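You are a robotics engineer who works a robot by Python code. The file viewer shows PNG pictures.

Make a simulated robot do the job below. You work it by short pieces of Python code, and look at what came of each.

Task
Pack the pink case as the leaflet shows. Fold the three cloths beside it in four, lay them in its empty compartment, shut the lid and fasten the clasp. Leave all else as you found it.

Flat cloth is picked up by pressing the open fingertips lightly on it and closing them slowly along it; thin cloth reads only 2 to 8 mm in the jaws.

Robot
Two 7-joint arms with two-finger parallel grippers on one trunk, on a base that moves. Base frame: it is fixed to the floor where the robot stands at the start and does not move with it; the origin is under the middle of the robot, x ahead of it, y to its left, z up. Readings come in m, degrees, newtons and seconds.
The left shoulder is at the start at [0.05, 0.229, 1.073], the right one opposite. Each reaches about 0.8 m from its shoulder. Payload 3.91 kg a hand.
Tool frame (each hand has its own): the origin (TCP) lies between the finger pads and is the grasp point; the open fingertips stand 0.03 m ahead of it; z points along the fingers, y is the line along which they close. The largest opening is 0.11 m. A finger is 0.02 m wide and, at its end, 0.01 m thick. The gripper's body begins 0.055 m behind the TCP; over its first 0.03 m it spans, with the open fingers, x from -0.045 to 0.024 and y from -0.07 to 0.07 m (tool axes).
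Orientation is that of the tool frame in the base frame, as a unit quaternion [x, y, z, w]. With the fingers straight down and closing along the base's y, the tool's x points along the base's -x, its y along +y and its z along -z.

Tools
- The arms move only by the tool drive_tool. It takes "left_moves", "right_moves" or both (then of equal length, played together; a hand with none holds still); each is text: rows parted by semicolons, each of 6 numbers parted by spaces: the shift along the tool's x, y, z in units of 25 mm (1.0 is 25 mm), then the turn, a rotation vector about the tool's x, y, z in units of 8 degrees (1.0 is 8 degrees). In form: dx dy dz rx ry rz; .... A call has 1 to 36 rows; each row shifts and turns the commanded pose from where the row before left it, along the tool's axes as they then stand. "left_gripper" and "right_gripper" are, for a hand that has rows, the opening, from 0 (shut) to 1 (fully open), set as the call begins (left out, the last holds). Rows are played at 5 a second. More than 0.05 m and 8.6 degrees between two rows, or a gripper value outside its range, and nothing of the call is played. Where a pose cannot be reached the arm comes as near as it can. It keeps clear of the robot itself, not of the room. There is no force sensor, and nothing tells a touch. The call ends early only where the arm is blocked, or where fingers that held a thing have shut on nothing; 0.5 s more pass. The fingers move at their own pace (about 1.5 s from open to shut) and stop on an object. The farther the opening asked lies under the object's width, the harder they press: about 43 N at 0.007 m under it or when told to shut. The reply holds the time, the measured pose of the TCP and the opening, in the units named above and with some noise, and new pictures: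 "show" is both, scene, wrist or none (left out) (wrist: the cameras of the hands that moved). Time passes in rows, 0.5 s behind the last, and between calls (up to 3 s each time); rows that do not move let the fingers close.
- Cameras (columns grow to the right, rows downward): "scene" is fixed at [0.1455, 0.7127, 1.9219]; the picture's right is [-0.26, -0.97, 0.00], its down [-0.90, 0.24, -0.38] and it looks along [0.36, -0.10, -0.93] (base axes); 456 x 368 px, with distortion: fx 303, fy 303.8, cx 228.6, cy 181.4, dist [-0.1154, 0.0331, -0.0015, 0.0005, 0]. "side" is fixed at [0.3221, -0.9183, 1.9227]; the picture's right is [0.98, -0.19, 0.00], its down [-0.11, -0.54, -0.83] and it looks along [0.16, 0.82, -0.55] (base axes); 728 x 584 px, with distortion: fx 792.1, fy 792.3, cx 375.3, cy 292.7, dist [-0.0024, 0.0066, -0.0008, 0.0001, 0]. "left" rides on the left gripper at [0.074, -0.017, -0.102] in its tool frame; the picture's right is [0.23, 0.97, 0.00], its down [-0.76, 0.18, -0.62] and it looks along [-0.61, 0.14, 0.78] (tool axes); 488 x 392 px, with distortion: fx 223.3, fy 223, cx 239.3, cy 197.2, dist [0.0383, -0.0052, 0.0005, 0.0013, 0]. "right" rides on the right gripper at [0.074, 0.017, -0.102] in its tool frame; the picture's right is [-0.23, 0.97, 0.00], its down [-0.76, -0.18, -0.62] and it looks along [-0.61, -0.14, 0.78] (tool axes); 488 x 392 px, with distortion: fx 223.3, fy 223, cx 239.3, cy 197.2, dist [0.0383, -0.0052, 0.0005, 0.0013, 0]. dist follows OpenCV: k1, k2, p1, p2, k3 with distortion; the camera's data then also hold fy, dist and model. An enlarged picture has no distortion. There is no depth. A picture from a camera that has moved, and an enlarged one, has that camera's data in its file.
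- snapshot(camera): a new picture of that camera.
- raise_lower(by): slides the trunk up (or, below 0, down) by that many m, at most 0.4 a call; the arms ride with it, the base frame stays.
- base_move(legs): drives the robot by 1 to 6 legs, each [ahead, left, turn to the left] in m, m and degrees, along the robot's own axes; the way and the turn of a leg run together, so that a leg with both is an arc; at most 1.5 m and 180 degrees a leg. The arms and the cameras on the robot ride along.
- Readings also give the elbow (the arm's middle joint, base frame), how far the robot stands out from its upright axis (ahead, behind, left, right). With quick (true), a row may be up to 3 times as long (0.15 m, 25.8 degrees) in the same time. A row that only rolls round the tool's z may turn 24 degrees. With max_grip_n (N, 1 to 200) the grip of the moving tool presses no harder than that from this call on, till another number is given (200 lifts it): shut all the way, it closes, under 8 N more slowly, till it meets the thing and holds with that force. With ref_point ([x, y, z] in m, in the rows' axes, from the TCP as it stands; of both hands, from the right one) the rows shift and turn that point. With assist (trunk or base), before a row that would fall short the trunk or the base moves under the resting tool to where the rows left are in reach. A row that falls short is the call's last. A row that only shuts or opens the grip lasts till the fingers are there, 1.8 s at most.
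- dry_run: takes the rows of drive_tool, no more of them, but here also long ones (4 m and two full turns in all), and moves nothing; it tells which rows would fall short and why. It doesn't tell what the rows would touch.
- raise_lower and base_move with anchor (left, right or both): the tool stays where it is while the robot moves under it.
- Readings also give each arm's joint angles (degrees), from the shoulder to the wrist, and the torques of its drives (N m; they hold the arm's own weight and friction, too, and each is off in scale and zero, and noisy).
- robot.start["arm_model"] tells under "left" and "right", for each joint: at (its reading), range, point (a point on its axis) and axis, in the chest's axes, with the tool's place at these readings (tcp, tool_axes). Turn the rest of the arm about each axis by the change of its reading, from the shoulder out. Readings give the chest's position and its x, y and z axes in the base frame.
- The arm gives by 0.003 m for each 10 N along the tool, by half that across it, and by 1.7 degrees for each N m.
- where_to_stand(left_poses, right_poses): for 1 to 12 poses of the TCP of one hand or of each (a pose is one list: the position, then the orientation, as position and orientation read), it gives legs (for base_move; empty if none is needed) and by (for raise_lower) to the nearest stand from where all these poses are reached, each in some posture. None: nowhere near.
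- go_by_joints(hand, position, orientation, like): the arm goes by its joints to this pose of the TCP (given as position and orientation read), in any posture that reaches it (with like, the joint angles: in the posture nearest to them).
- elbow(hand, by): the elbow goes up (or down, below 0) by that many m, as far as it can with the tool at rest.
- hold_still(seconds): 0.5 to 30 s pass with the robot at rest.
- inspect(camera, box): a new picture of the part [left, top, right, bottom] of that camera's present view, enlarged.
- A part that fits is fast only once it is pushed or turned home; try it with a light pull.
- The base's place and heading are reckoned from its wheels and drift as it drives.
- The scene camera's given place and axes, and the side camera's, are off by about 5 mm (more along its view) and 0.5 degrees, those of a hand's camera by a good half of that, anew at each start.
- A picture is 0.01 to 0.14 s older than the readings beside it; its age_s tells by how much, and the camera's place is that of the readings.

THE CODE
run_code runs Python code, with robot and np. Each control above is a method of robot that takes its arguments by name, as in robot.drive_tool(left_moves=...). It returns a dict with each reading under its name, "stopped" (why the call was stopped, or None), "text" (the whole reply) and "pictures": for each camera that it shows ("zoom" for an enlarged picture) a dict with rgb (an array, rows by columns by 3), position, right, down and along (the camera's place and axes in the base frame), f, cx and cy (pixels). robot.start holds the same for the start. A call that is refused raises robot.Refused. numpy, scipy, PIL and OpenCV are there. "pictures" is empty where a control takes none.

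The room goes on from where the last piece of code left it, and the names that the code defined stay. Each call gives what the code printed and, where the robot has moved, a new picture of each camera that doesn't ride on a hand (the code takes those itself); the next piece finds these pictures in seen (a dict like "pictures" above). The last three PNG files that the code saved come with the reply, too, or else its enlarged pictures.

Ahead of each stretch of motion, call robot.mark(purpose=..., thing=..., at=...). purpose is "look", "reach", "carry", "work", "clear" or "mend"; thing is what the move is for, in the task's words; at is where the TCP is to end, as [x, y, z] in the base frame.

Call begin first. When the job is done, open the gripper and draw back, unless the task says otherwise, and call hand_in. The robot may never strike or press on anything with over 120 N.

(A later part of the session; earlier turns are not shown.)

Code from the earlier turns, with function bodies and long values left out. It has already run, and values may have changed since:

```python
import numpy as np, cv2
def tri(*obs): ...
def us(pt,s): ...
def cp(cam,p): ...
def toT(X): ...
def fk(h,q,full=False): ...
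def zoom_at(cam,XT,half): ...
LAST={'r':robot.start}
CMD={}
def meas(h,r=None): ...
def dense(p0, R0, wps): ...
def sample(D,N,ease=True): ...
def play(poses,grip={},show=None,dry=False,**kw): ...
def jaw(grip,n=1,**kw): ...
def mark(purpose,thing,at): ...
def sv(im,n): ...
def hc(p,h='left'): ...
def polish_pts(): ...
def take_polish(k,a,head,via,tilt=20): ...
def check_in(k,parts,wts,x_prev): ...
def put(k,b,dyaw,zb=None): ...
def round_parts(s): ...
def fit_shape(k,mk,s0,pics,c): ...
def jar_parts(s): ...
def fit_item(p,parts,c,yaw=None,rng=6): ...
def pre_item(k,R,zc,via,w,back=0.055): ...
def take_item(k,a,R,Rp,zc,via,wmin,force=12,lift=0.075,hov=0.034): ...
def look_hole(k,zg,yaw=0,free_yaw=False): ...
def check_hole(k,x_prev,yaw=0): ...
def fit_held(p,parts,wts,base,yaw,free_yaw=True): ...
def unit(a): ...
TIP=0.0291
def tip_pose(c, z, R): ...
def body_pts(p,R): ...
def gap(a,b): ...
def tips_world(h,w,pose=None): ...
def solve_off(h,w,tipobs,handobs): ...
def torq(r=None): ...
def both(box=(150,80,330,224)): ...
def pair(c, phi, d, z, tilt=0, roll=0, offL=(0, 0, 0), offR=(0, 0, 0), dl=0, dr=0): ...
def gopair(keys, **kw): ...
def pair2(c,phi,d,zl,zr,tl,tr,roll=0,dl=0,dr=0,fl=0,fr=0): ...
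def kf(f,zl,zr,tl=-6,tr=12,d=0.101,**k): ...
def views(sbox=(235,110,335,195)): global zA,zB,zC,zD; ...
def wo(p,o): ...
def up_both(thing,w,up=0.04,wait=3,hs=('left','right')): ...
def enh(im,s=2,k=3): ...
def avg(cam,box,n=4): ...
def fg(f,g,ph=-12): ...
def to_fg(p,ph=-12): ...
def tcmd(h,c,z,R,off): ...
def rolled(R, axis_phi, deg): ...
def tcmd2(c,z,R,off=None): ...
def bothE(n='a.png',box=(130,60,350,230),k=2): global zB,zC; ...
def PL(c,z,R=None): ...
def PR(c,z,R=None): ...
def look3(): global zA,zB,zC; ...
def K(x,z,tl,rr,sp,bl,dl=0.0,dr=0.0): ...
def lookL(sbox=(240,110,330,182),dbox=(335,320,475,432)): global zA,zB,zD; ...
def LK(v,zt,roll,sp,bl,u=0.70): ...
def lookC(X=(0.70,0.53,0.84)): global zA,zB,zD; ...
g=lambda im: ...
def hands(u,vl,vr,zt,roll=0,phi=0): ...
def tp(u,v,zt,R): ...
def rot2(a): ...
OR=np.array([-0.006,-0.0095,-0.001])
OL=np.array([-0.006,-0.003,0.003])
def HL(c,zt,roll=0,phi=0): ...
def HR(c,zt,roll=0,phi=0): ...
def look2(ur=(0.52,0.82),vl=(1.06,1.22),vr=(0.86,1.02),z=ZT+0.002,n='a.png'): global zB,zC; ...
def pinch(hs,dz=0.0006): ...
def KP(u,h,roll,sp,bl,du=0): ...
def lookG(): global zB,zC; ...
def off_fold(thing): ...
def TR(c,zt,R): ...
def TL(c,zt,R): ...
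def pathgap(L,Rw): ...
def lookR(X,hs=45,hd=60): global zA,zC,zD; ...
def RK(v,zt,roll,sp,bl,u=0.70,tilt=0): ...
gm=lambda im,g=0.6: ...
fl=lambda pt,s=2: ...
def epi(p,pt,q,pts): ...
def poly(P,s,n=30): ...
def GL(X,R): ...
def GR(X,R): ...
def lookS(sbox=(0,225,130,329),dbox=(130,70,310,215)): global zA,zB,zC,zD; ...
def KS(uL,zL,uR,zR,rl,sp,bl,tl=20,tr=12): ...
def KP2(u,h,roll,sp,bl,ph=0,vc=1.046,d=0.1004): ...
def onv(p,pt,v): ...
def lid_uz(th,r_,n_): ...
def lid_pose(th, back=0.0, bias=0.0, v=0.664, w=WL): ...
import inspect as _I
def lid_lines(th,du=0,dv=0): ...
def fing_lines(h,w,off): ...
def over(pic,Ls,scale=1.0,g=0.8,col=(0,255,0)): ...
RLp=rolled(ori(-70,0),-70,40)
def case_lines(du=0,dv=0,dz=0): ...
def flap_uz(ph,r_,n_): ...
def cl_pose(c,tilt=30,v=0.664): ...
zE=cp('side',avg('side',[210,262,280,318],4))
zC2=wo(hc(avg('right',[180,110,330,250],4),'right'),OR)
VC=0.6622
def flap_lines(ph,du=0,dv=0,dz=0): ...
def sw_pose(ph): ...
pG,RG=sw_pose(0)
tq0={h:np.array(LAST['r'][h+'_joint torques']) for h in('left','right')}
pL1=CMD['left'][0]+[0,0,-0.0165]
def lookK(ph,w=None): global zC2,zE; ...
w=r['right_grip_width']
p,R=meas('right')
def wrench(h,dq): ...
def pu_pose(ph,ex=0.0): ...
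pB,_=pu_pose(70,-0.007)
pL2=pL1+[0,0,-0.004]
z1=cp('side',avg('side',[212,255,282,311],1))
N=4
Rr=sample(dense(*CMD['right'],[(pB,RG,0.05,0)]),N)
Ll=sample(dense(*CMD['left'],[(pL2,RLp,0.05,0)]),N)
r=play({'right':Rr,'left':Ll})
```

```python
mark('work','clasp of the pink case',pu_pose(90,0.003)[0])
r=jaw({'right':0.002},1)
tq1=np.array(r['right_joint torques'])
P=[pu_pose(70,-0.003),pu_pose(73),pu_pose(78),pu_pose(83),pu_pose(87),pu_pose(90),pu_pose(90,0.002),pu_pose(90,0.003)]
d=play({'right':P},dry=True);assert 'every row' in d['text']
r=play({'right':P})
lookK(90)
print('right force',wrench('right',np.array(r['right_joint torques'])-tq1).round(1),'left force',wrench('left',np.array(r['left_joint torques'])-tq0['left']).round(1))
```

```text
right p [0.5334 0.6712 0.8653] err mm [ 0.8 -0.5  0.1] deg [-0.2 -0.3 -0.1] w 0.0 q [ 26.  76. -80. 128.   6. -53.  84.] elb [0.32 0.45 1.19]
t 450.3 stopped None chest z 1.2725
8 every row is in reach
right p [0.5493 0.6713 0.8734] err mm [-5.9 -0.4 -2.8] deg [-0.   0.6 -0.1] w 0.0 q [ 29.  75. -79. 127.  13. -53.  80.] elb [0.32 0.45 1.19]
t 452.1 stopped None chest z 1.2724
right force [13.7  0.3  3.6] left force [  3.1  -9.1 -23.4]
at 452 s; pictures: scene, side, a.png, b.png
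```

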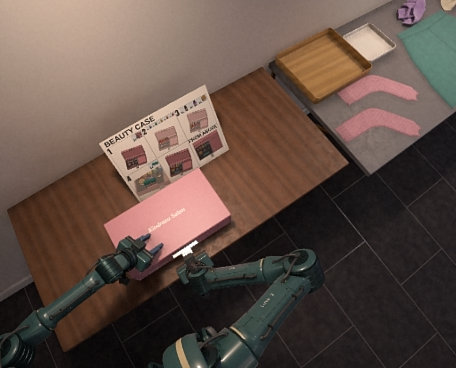

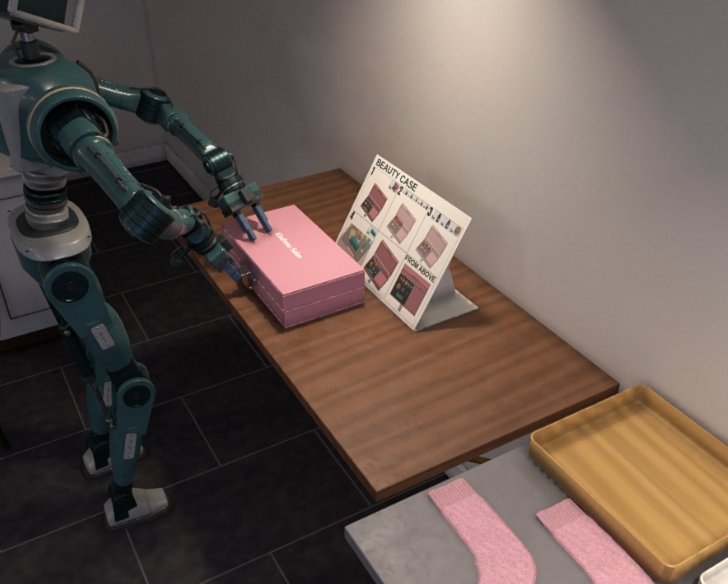

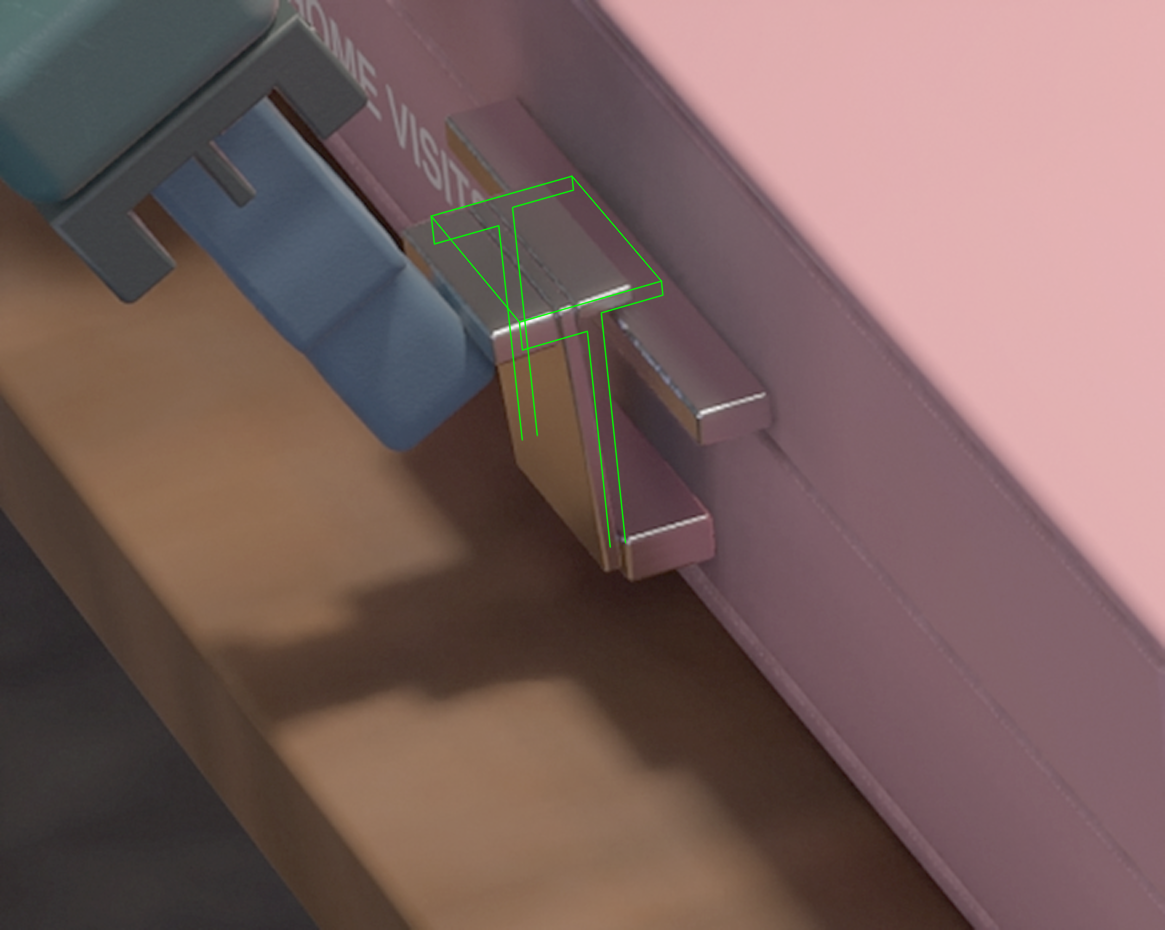

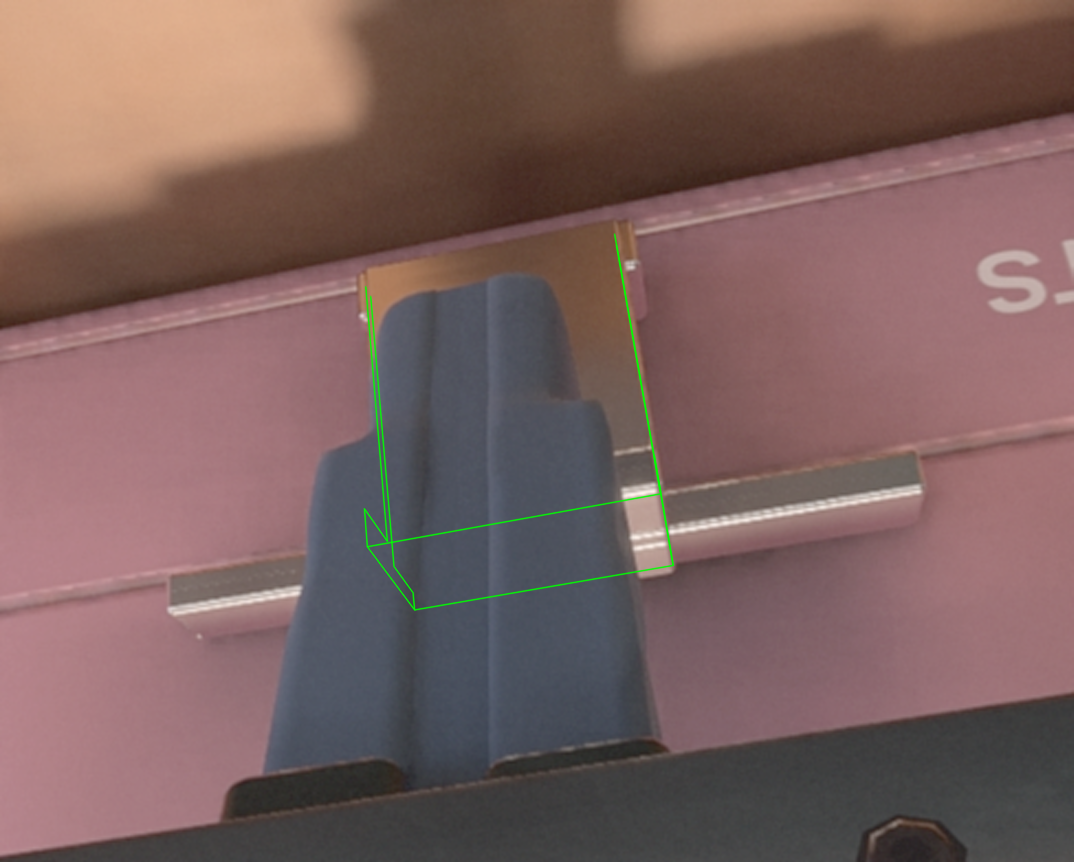

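```python
pL3=pL2+[0,0,-0.003]
P=[pu_pose(90,e) for e in(0.0045,0.006,0.0075,0.009)]
Ll=[(pL2+[0,0,-0.002],RLp)]+[(pL3,RLp)]*3
r=play({'right':P,'left':Ll})
lookK(90)
print('right force',wrench('right',np.array(r['right_joint torques'])-tq1).round(1),'left force',wrench('left',np.array(r['left_joint torques'])-tq0['left']).round(1))
```

```text
right p [0.5507 0.6714 0.8738] err mm [-10.1  -0.3  -4.4] deg [-0.   1.4 -0.1] w 0.0 q [ 29.  75. -79. 127.  14. -53.  79.] elb [0.32 0.45 1.19]
left p [0.6552 0.7507 0.9279] err mm [ 0.9  0.2 17.2] deg [-1.3 -0.5  0.1] w 0.0455 q [ 66.  -6. -99.  70.  58. -36.  16.] elb [0.54 1.15 1.14]
t 453.1 stopped None chest z 1.2725
right force [21.1 -0.9  8.7] left force [ -0.1  -5.3 -25.3]
at 453 s; pictures: scene, side, a.png, b.png
```

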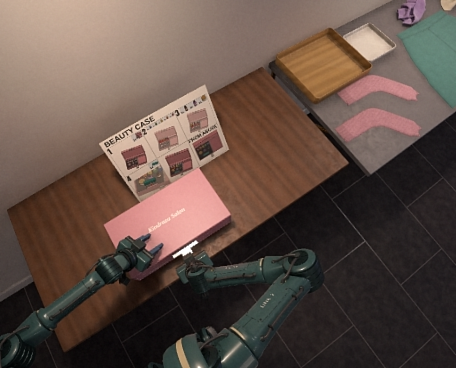

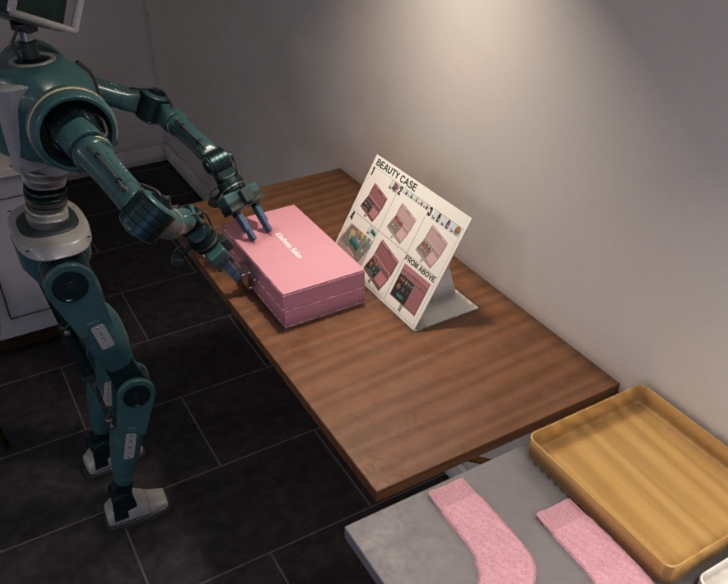

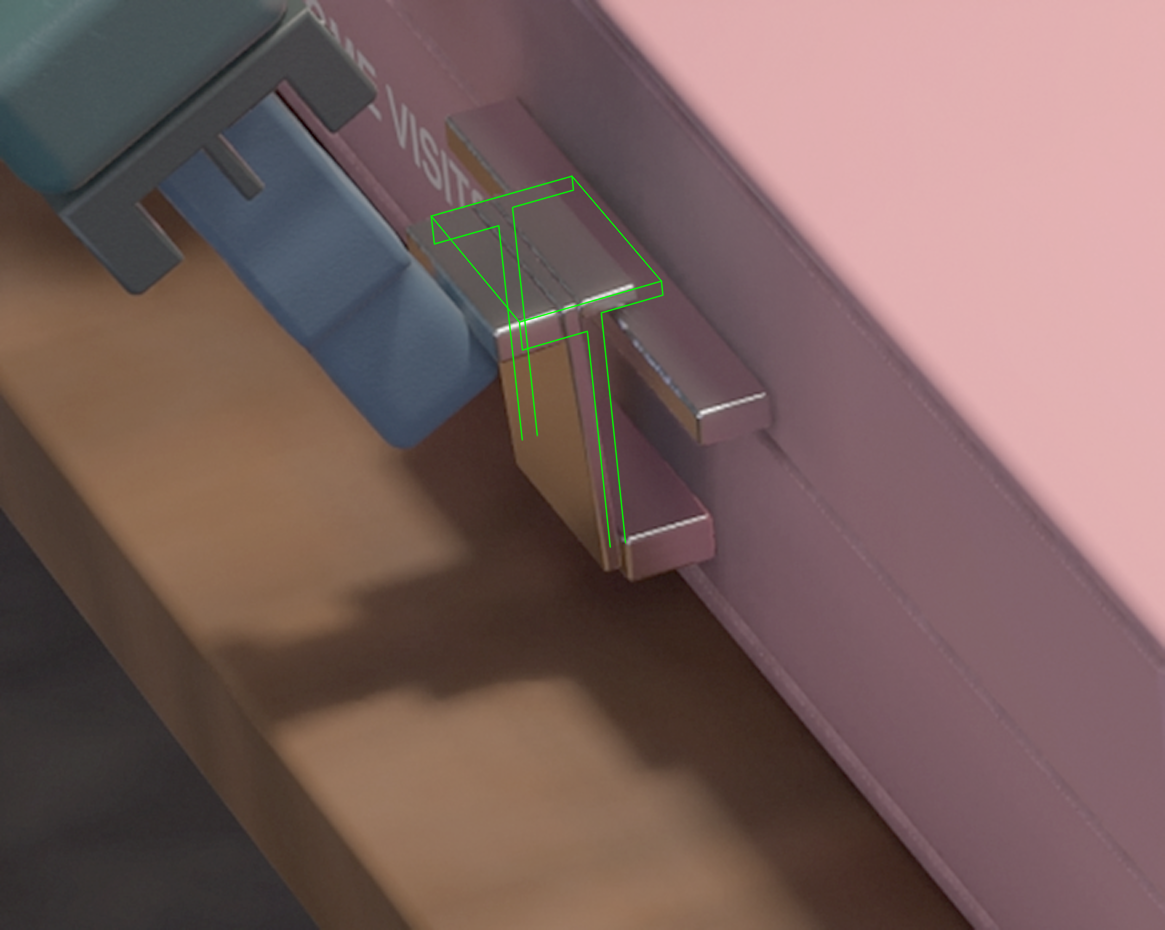

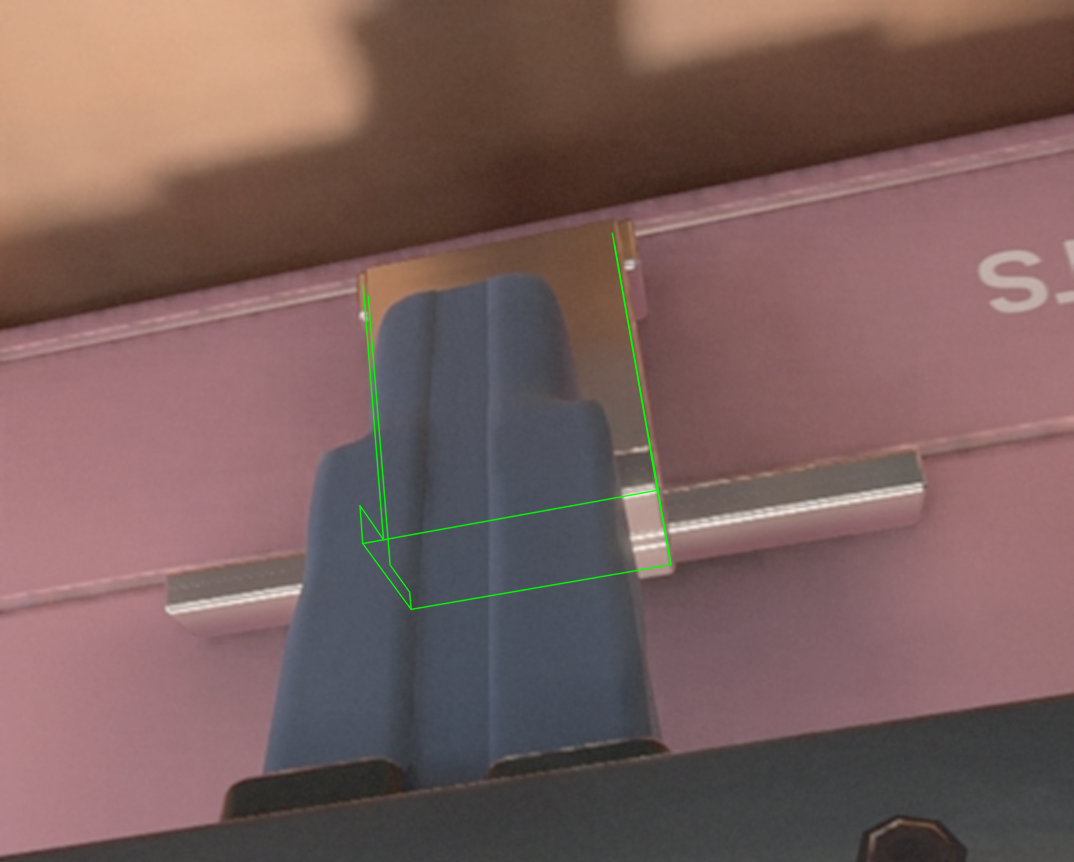

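```python
zG=cp('side',avg('side',[236,266,262,294],6));print(zG['rgb'].shape)
im=cv2.resize(gm(zG['rgb'],0.6),None,fx=1.6,fy=1.6,interpolation=cv2.INTER_CUBIC);sv(im,'a.png')
for k,a in {'plate base outer':(606,570),'plate base inner':(620,566),'plate top outer':(562,310),'plate top inner':(577,306),'tab top outer':(497,333),'hook top tip':(633,287),'bar front top at flap':(622,320)}.items():
    print(k,onv(zE,us(a,1.6),0.6445).round(4))
print('bar',onv(zE,us((698,415),1.6),0.6123).round(4),'block',onv(zE,us((627,542),1.6),0.6425).round(4))
zB=wo(hc(avg('left',[0,0,200,150],5)),OL);sv(cv2.resize(gm(zB['rgb'],1.0),None,fx=2.2,fy=2.2,interpolation=cv2.INTER_CUBIC),'b.png')
zA=zoom_at('scene',(0.575,0.662,0.86),14);sv(cv2.resize(gm(zA['rgb'],1.0),None,fx=2,fy=2,interpolation=cv2.INTER_CUBIC),'c.png')
```

```text
(581, 728, 3)
plate base outer [0.5755 0.6445 0.8171]
plate base inner [0.5778 0.6445 0.8171]
plate top outer [0.5729 0.6445 0.8648]
plate top inner [0.5754 0.6445 0.8648]
tab top outer [0.5624 0.6445 0.8641]
hook top tip [0.5845 0.6445 0.8653]
bar front top at flap [0.5822 0.6445 0.8601]
bar [0.581  0.6123 0.8613] block [0.5786 0.6425 0.8223]
at 453 s; pictures: a.png, b.png, c.png
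```

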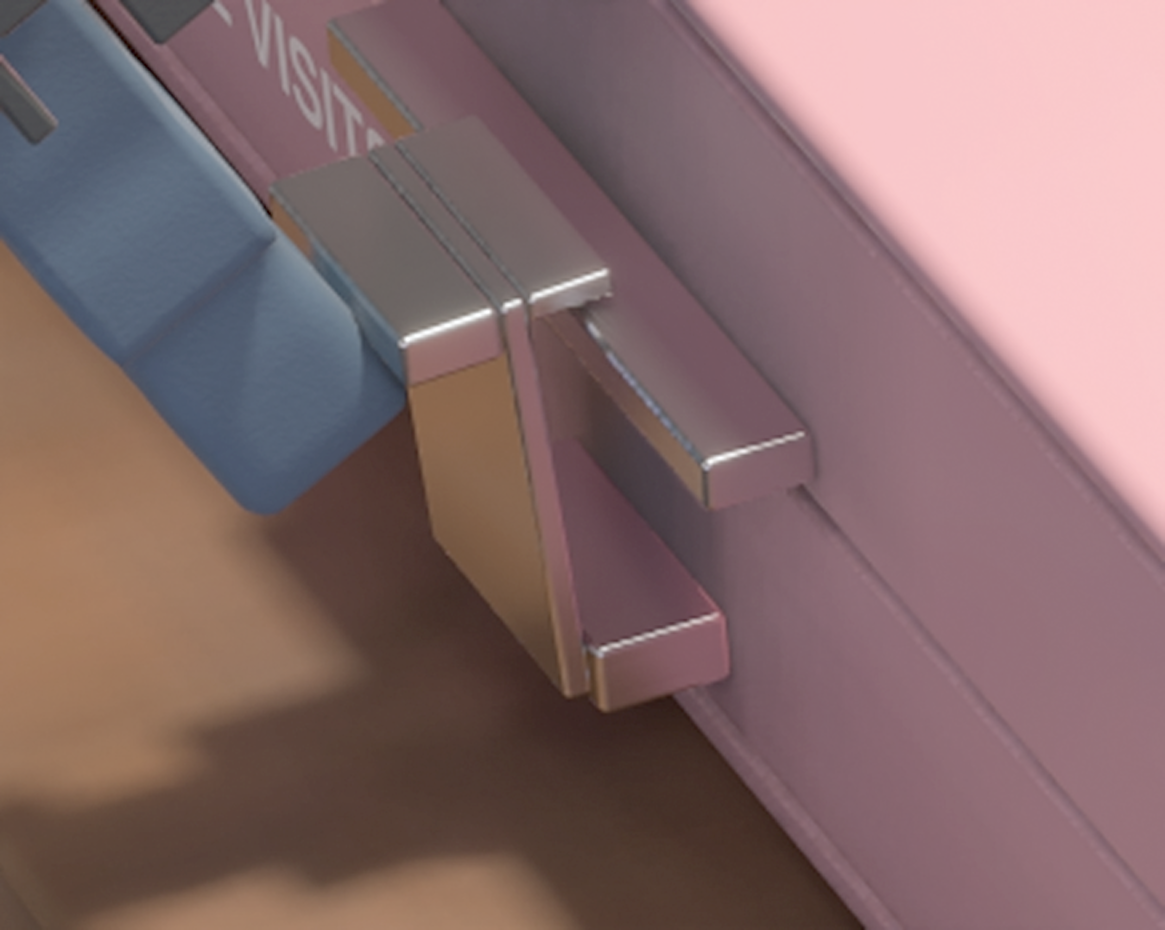

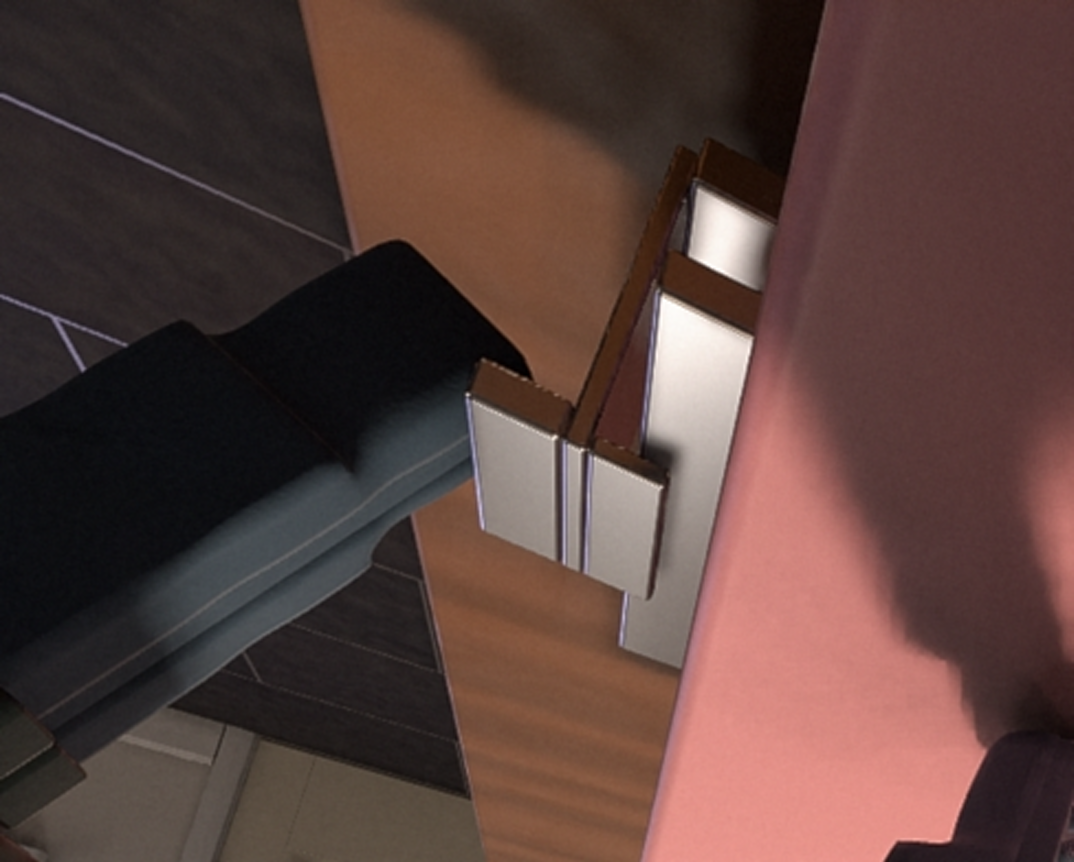

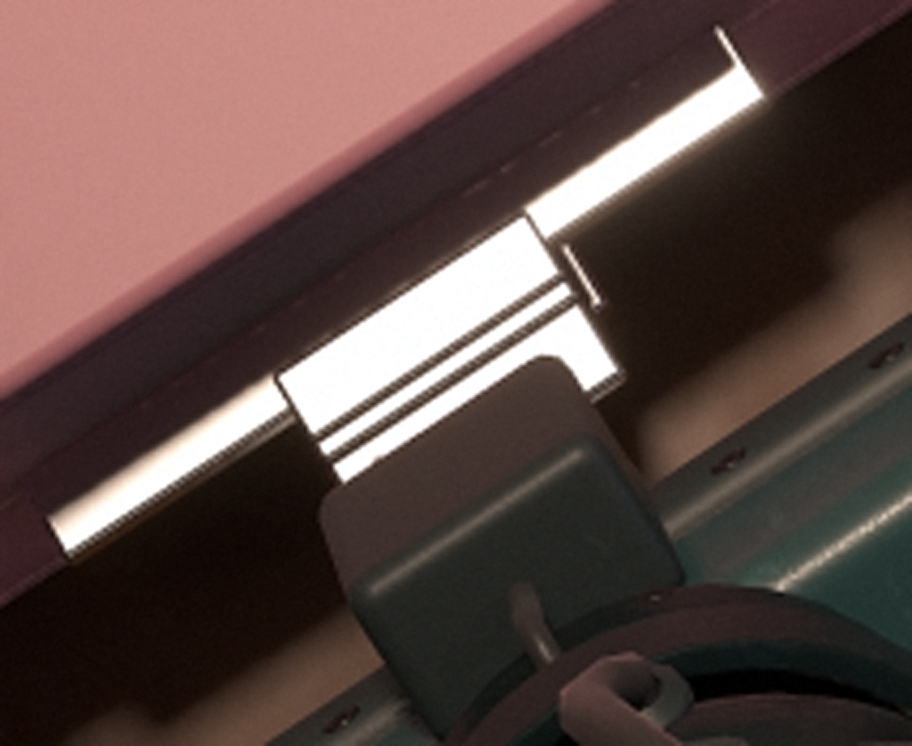

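```python
pA,_=pu_pose(90,0.009)
pL4=pL3+[-0.003,0,-0.006]
P=[(pA+e*np.array([0.98,0,0.2]),RG) for e in(0.001,0.003,0.005,0.007,0.008)]
Ll=[(pL3+f*(pL4-pL3),RLp) for f in(0.4,0.75,1,1,1)]
r=play({'right':P,'left':Ll})
def lookK2():
    global zG,zB
    zG=cp('side',avg('side',[236,266,262,294],4));sv(cv2.resize(gm(zG['rgb'],0.6),None,fx=1.6,fy=1.6,interpolation=cv2.INTER_CUBIC),'a.png')
    zB=wo(hc(avg('left',[0,0,200,150],3)),OL);sv(cv2.resize(gm(zB['rgb'],1.0),None,fx=2.2,fy=2.2,interpolation=cv2.INTER_CUBIC),'b.png')
    r=LAST['r'];print('right force',wrench('right',np.array(r['right_joint torques'])-tq1).round(1),'left force',wrench('left',np.array(r['left_joint torques'])-tq0['left']).round(1))
zG0=zG
lookK2()
```

```text
right p [0.5536 0.6711 0.8745] err mm [-14.9  -0.6  -5.3] deg [-0.1  2.  -0.3] w 0.0 q [ 30.  74. -79. 126.  17. -54.  77.] elb [0.33 0.45 1.19]
left p [0.6551 0.751  0.9277] err mm [ 3.8  0.4 23. ] deg [-1.9 -0.8  0.1] w 0.0453 q [ 66.  -5. -98.  70.  57. -36.  16.] elb [0.54 1.15 1.14]
t 454.3 stopped None chest z 1.2727
right force [31.7  1.2  6.3] left force [ -1.5 -10.3 -38.5]
at 454 s; pictures: scene, side, a.png, b.png
```

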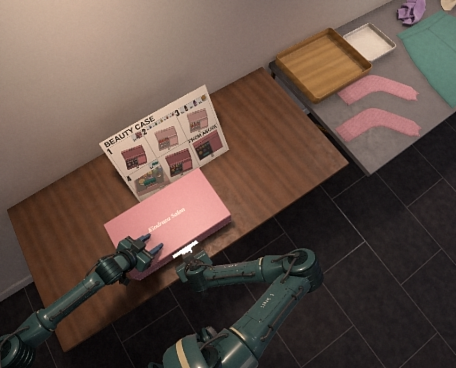

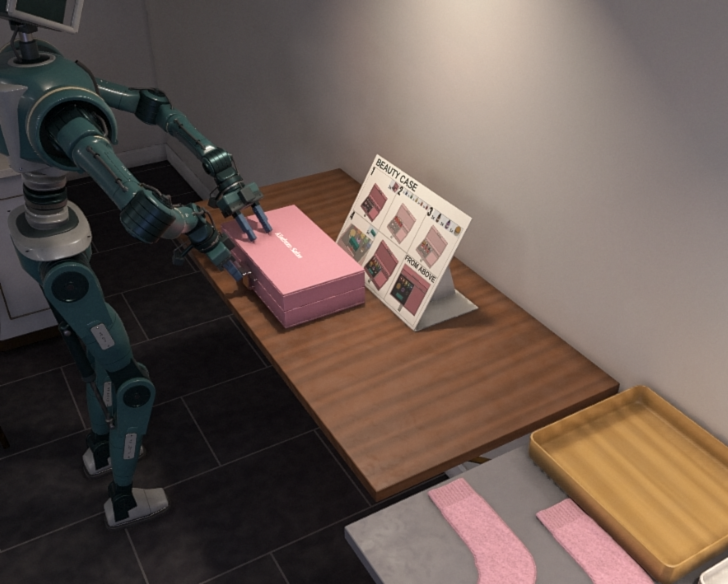

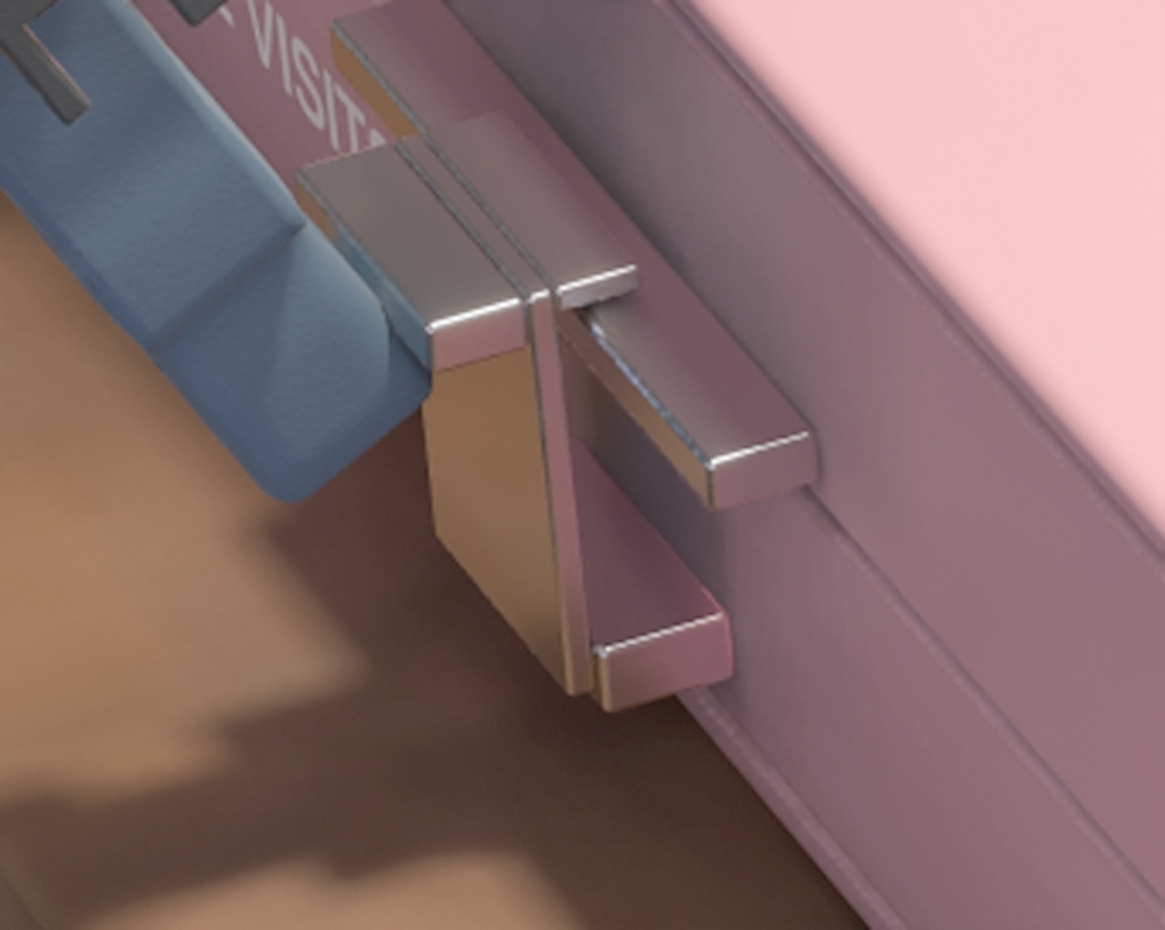

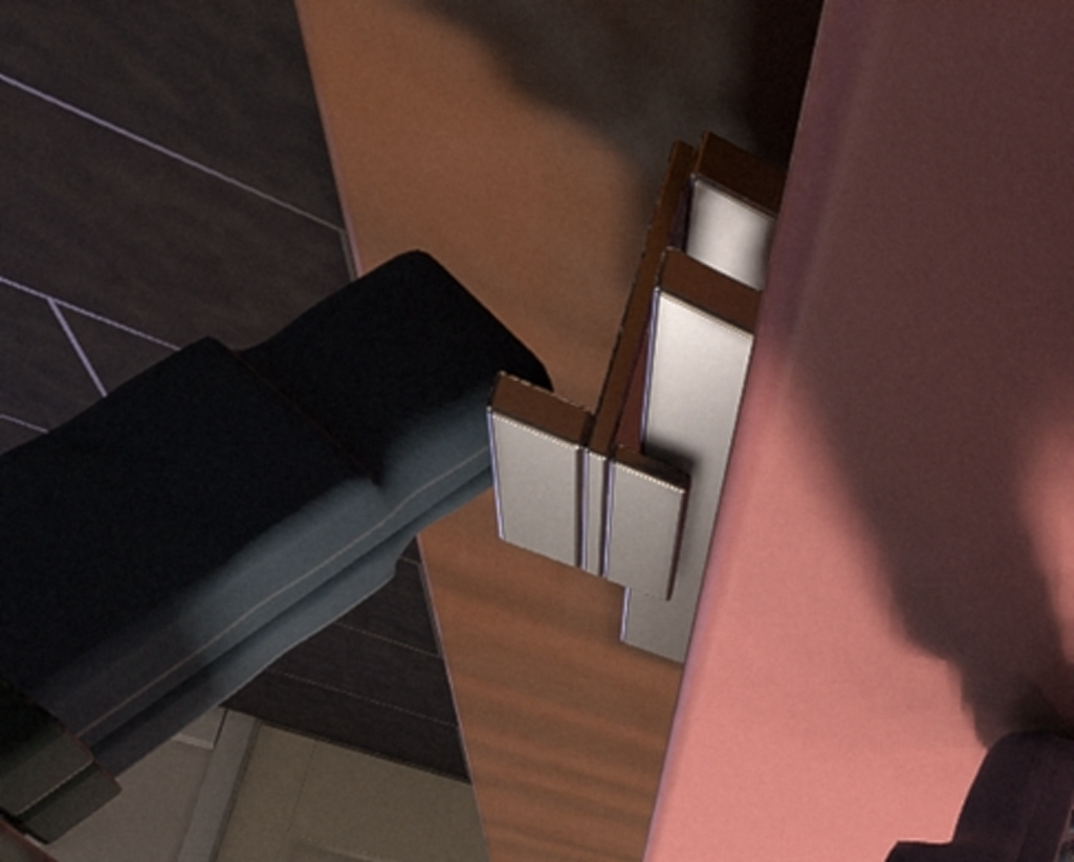

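```python
def plate_angle(z,top,base,s=1.6):
    a=onv(z,us(top,s),0.6445);b=onv(z,us(base,s),0.6445);return 90+np.degrees(np.arctan2(a[0]-b[0],a[2]-b[2]))
print(plate_angle(zG0,(501,306),(569,697)),plate_angle(zG,(527,299),(572,696)))
zG1=zG
pR0=CMD['right'][0];pR1,_=pu_pose(90,-0.004);pR1=pR1+[0,0,0.001]
mark('work','clasp of the pink case',pR1)
fs=(0.25,0.6,0.9,1.0)
r=play({'right':[(pR0+f*(pR1-pR0),RG) for f in fs],'left':[(pL4+f*(pL1-pL4),RLp) for f in(0.1,0.4,0.8,1.0)]})
lookK2()
```

```text
86.70007262253257 89.64580133467874
right p [0.5496 0.671  0.8751] err mm [ 1.  -0.7  0.3] deg [-0.2 -0.3 -0.1] w 0.0 q [ 28.  75. -78. 127.  11. -53.  81.] elb [0.32 0.45 1.19]
left p [0.6554 0.7505 0.928 ] err mm [ 1.1 -0.1 10.3] deg [-1.  -0.3 -0. ] w 0.0453 q [ 66.  -6. -98.  71.  58. -37.  17.] elb [0.55 1.15 1.14]
t 455.6 stopped None chest z 1.2724
right force [ 0.5 -1.   0.6] left force [  4.3  -7.2 -19.2]
at 456 s; pictures: scene, side, a.png, b.png
```

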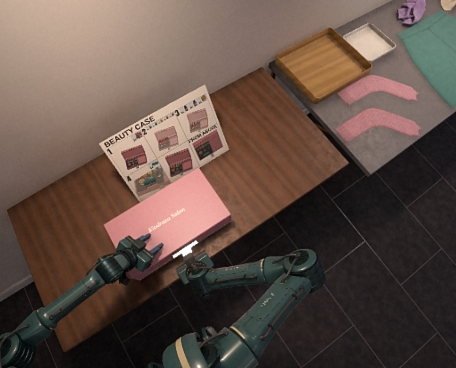

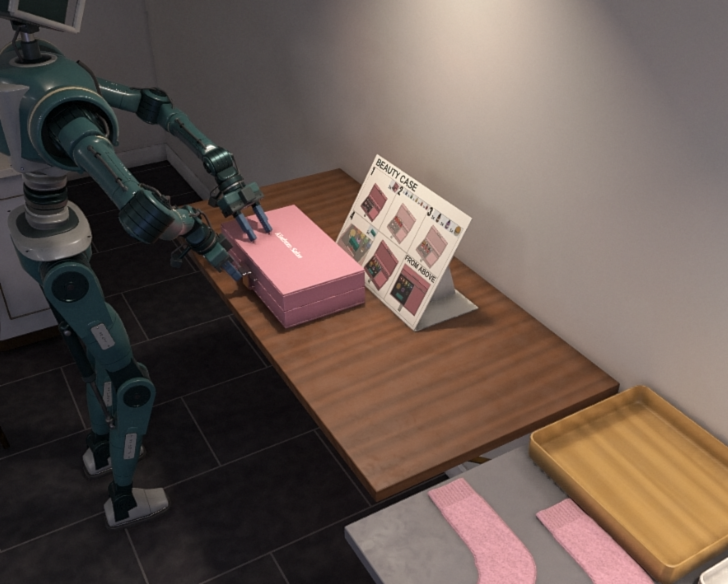

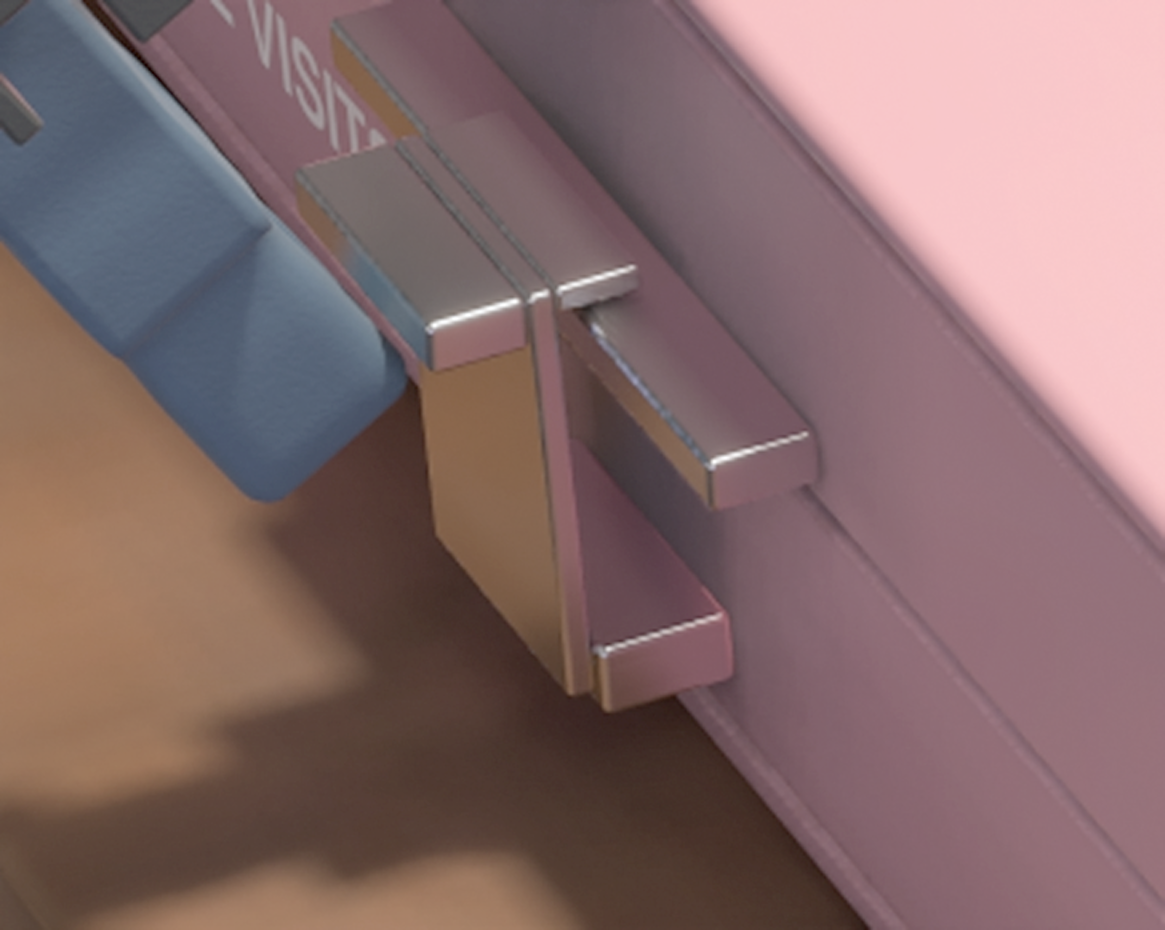

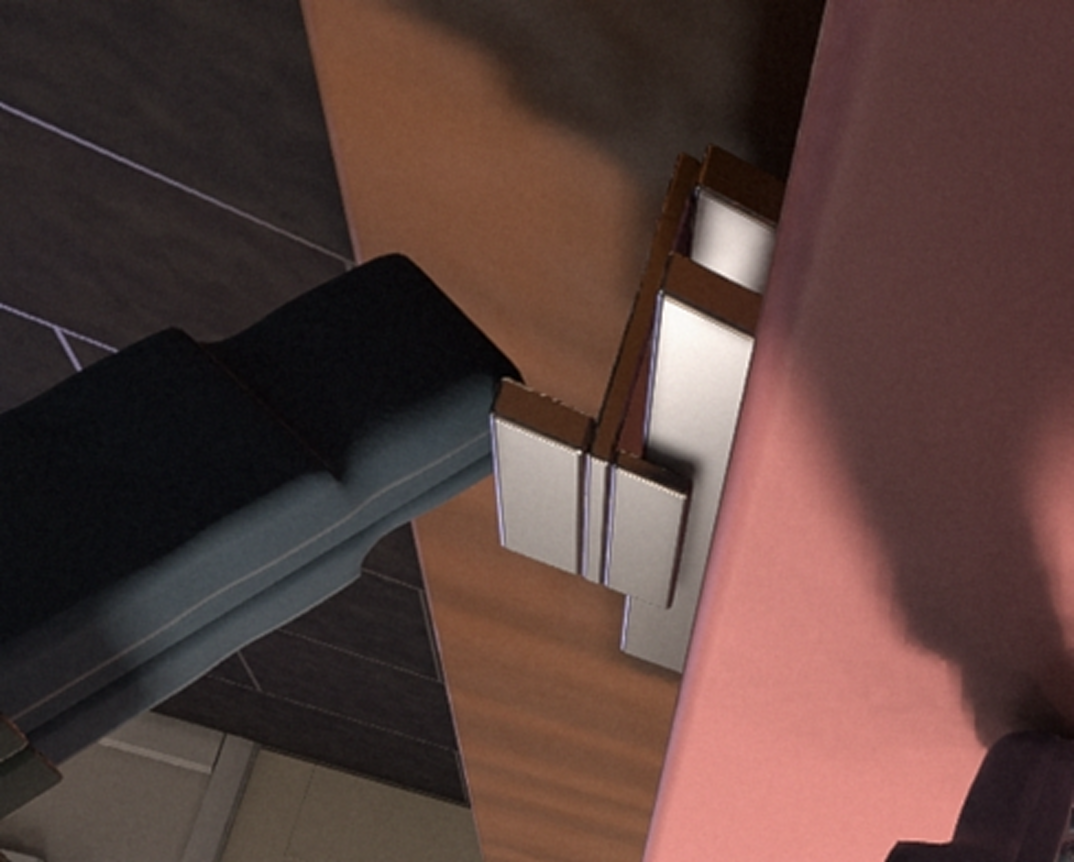

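```python
pT,_=cl_pose((0.5678,0.853),30,VC)
mark('work','clasp of the pink case',pT)
r=jaw({'right':0.045},1)
r=play({'right':sample(dense(*CMD['right'],[(pT,RG,0.03,0)]),3)})
r=jaw({'right':0.0},1,max_grip_n=6)
if r['right_grip_width']>0.0375: r=jaw({'right':0.0},1)
print('w',r['right_grip_width']);tq2=np.array(r['right_joint torques']);m0=meas('right')[0]
if 0.03<r['right_grip_width']<0.0375:
    r=play({'right':[(pT-e*np.array([0.97,0,0.2]),RG) for e in(0.001,0.002,0.003,0.0035)]})
    print('moved',(meas('right')[0]-m0).round(4),'pull',wrench('right',np.array(r['right_joint torques'])-tq2).round(1))
lookK2()
```

```text
right p [0.5491 0.6711 0.8746] err mm [ 0.6 -0.6 -0.2] deg [-0.2 -0.4 -0. ] w 0.0453 q [ 28.  75. -78. 127.  10. -53.  81.] elb [0.32 0.45 1.19]
t 456.5 stopped None chest z 1.2724
right p [0.5601 0.6712 0.879 ] err mm [ 0.8 -0.5 -0.2] deg [-0.2 -0.4 -0. ] w 0.0453 q [ 29.  75. -78. 127.  13. -53.  79.] elb [0.32 0.45 1.19]
t 457.5 stopped None chest z 1.2724
right p [0.56   0.671  0.8787] err mm [ 0.8 -0.7 -0.5] deg [-0.1 -0.1  0. ] w 0.0361 q [ 29.  75. -78. 127.  14. -53.  79.] elb [0.32 0.45 1.19]
t 459.8 stopped None chest z 1.2724
w 0.0361
right p [0.5582 0.6708 0.8798] err mm [ 2.3 -0.9  1.3] deg [-0.1 -0.5 -0.1] w 0.0361 q [ 29.  75. -78. 127.  13. -53.  79.] elb [0.32 0.45 1.19]
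t 461.0 stopped None chest z 1.2725
moved [-0.0019 -0.0002  0.0011] pull [-2.   1.3 -3.9]
right force [ 1.6  0.6 -1.3] left force [  3.8  -8.2 -18.3]
at 461 s; pictures: scene, side, a.png, b.png
```

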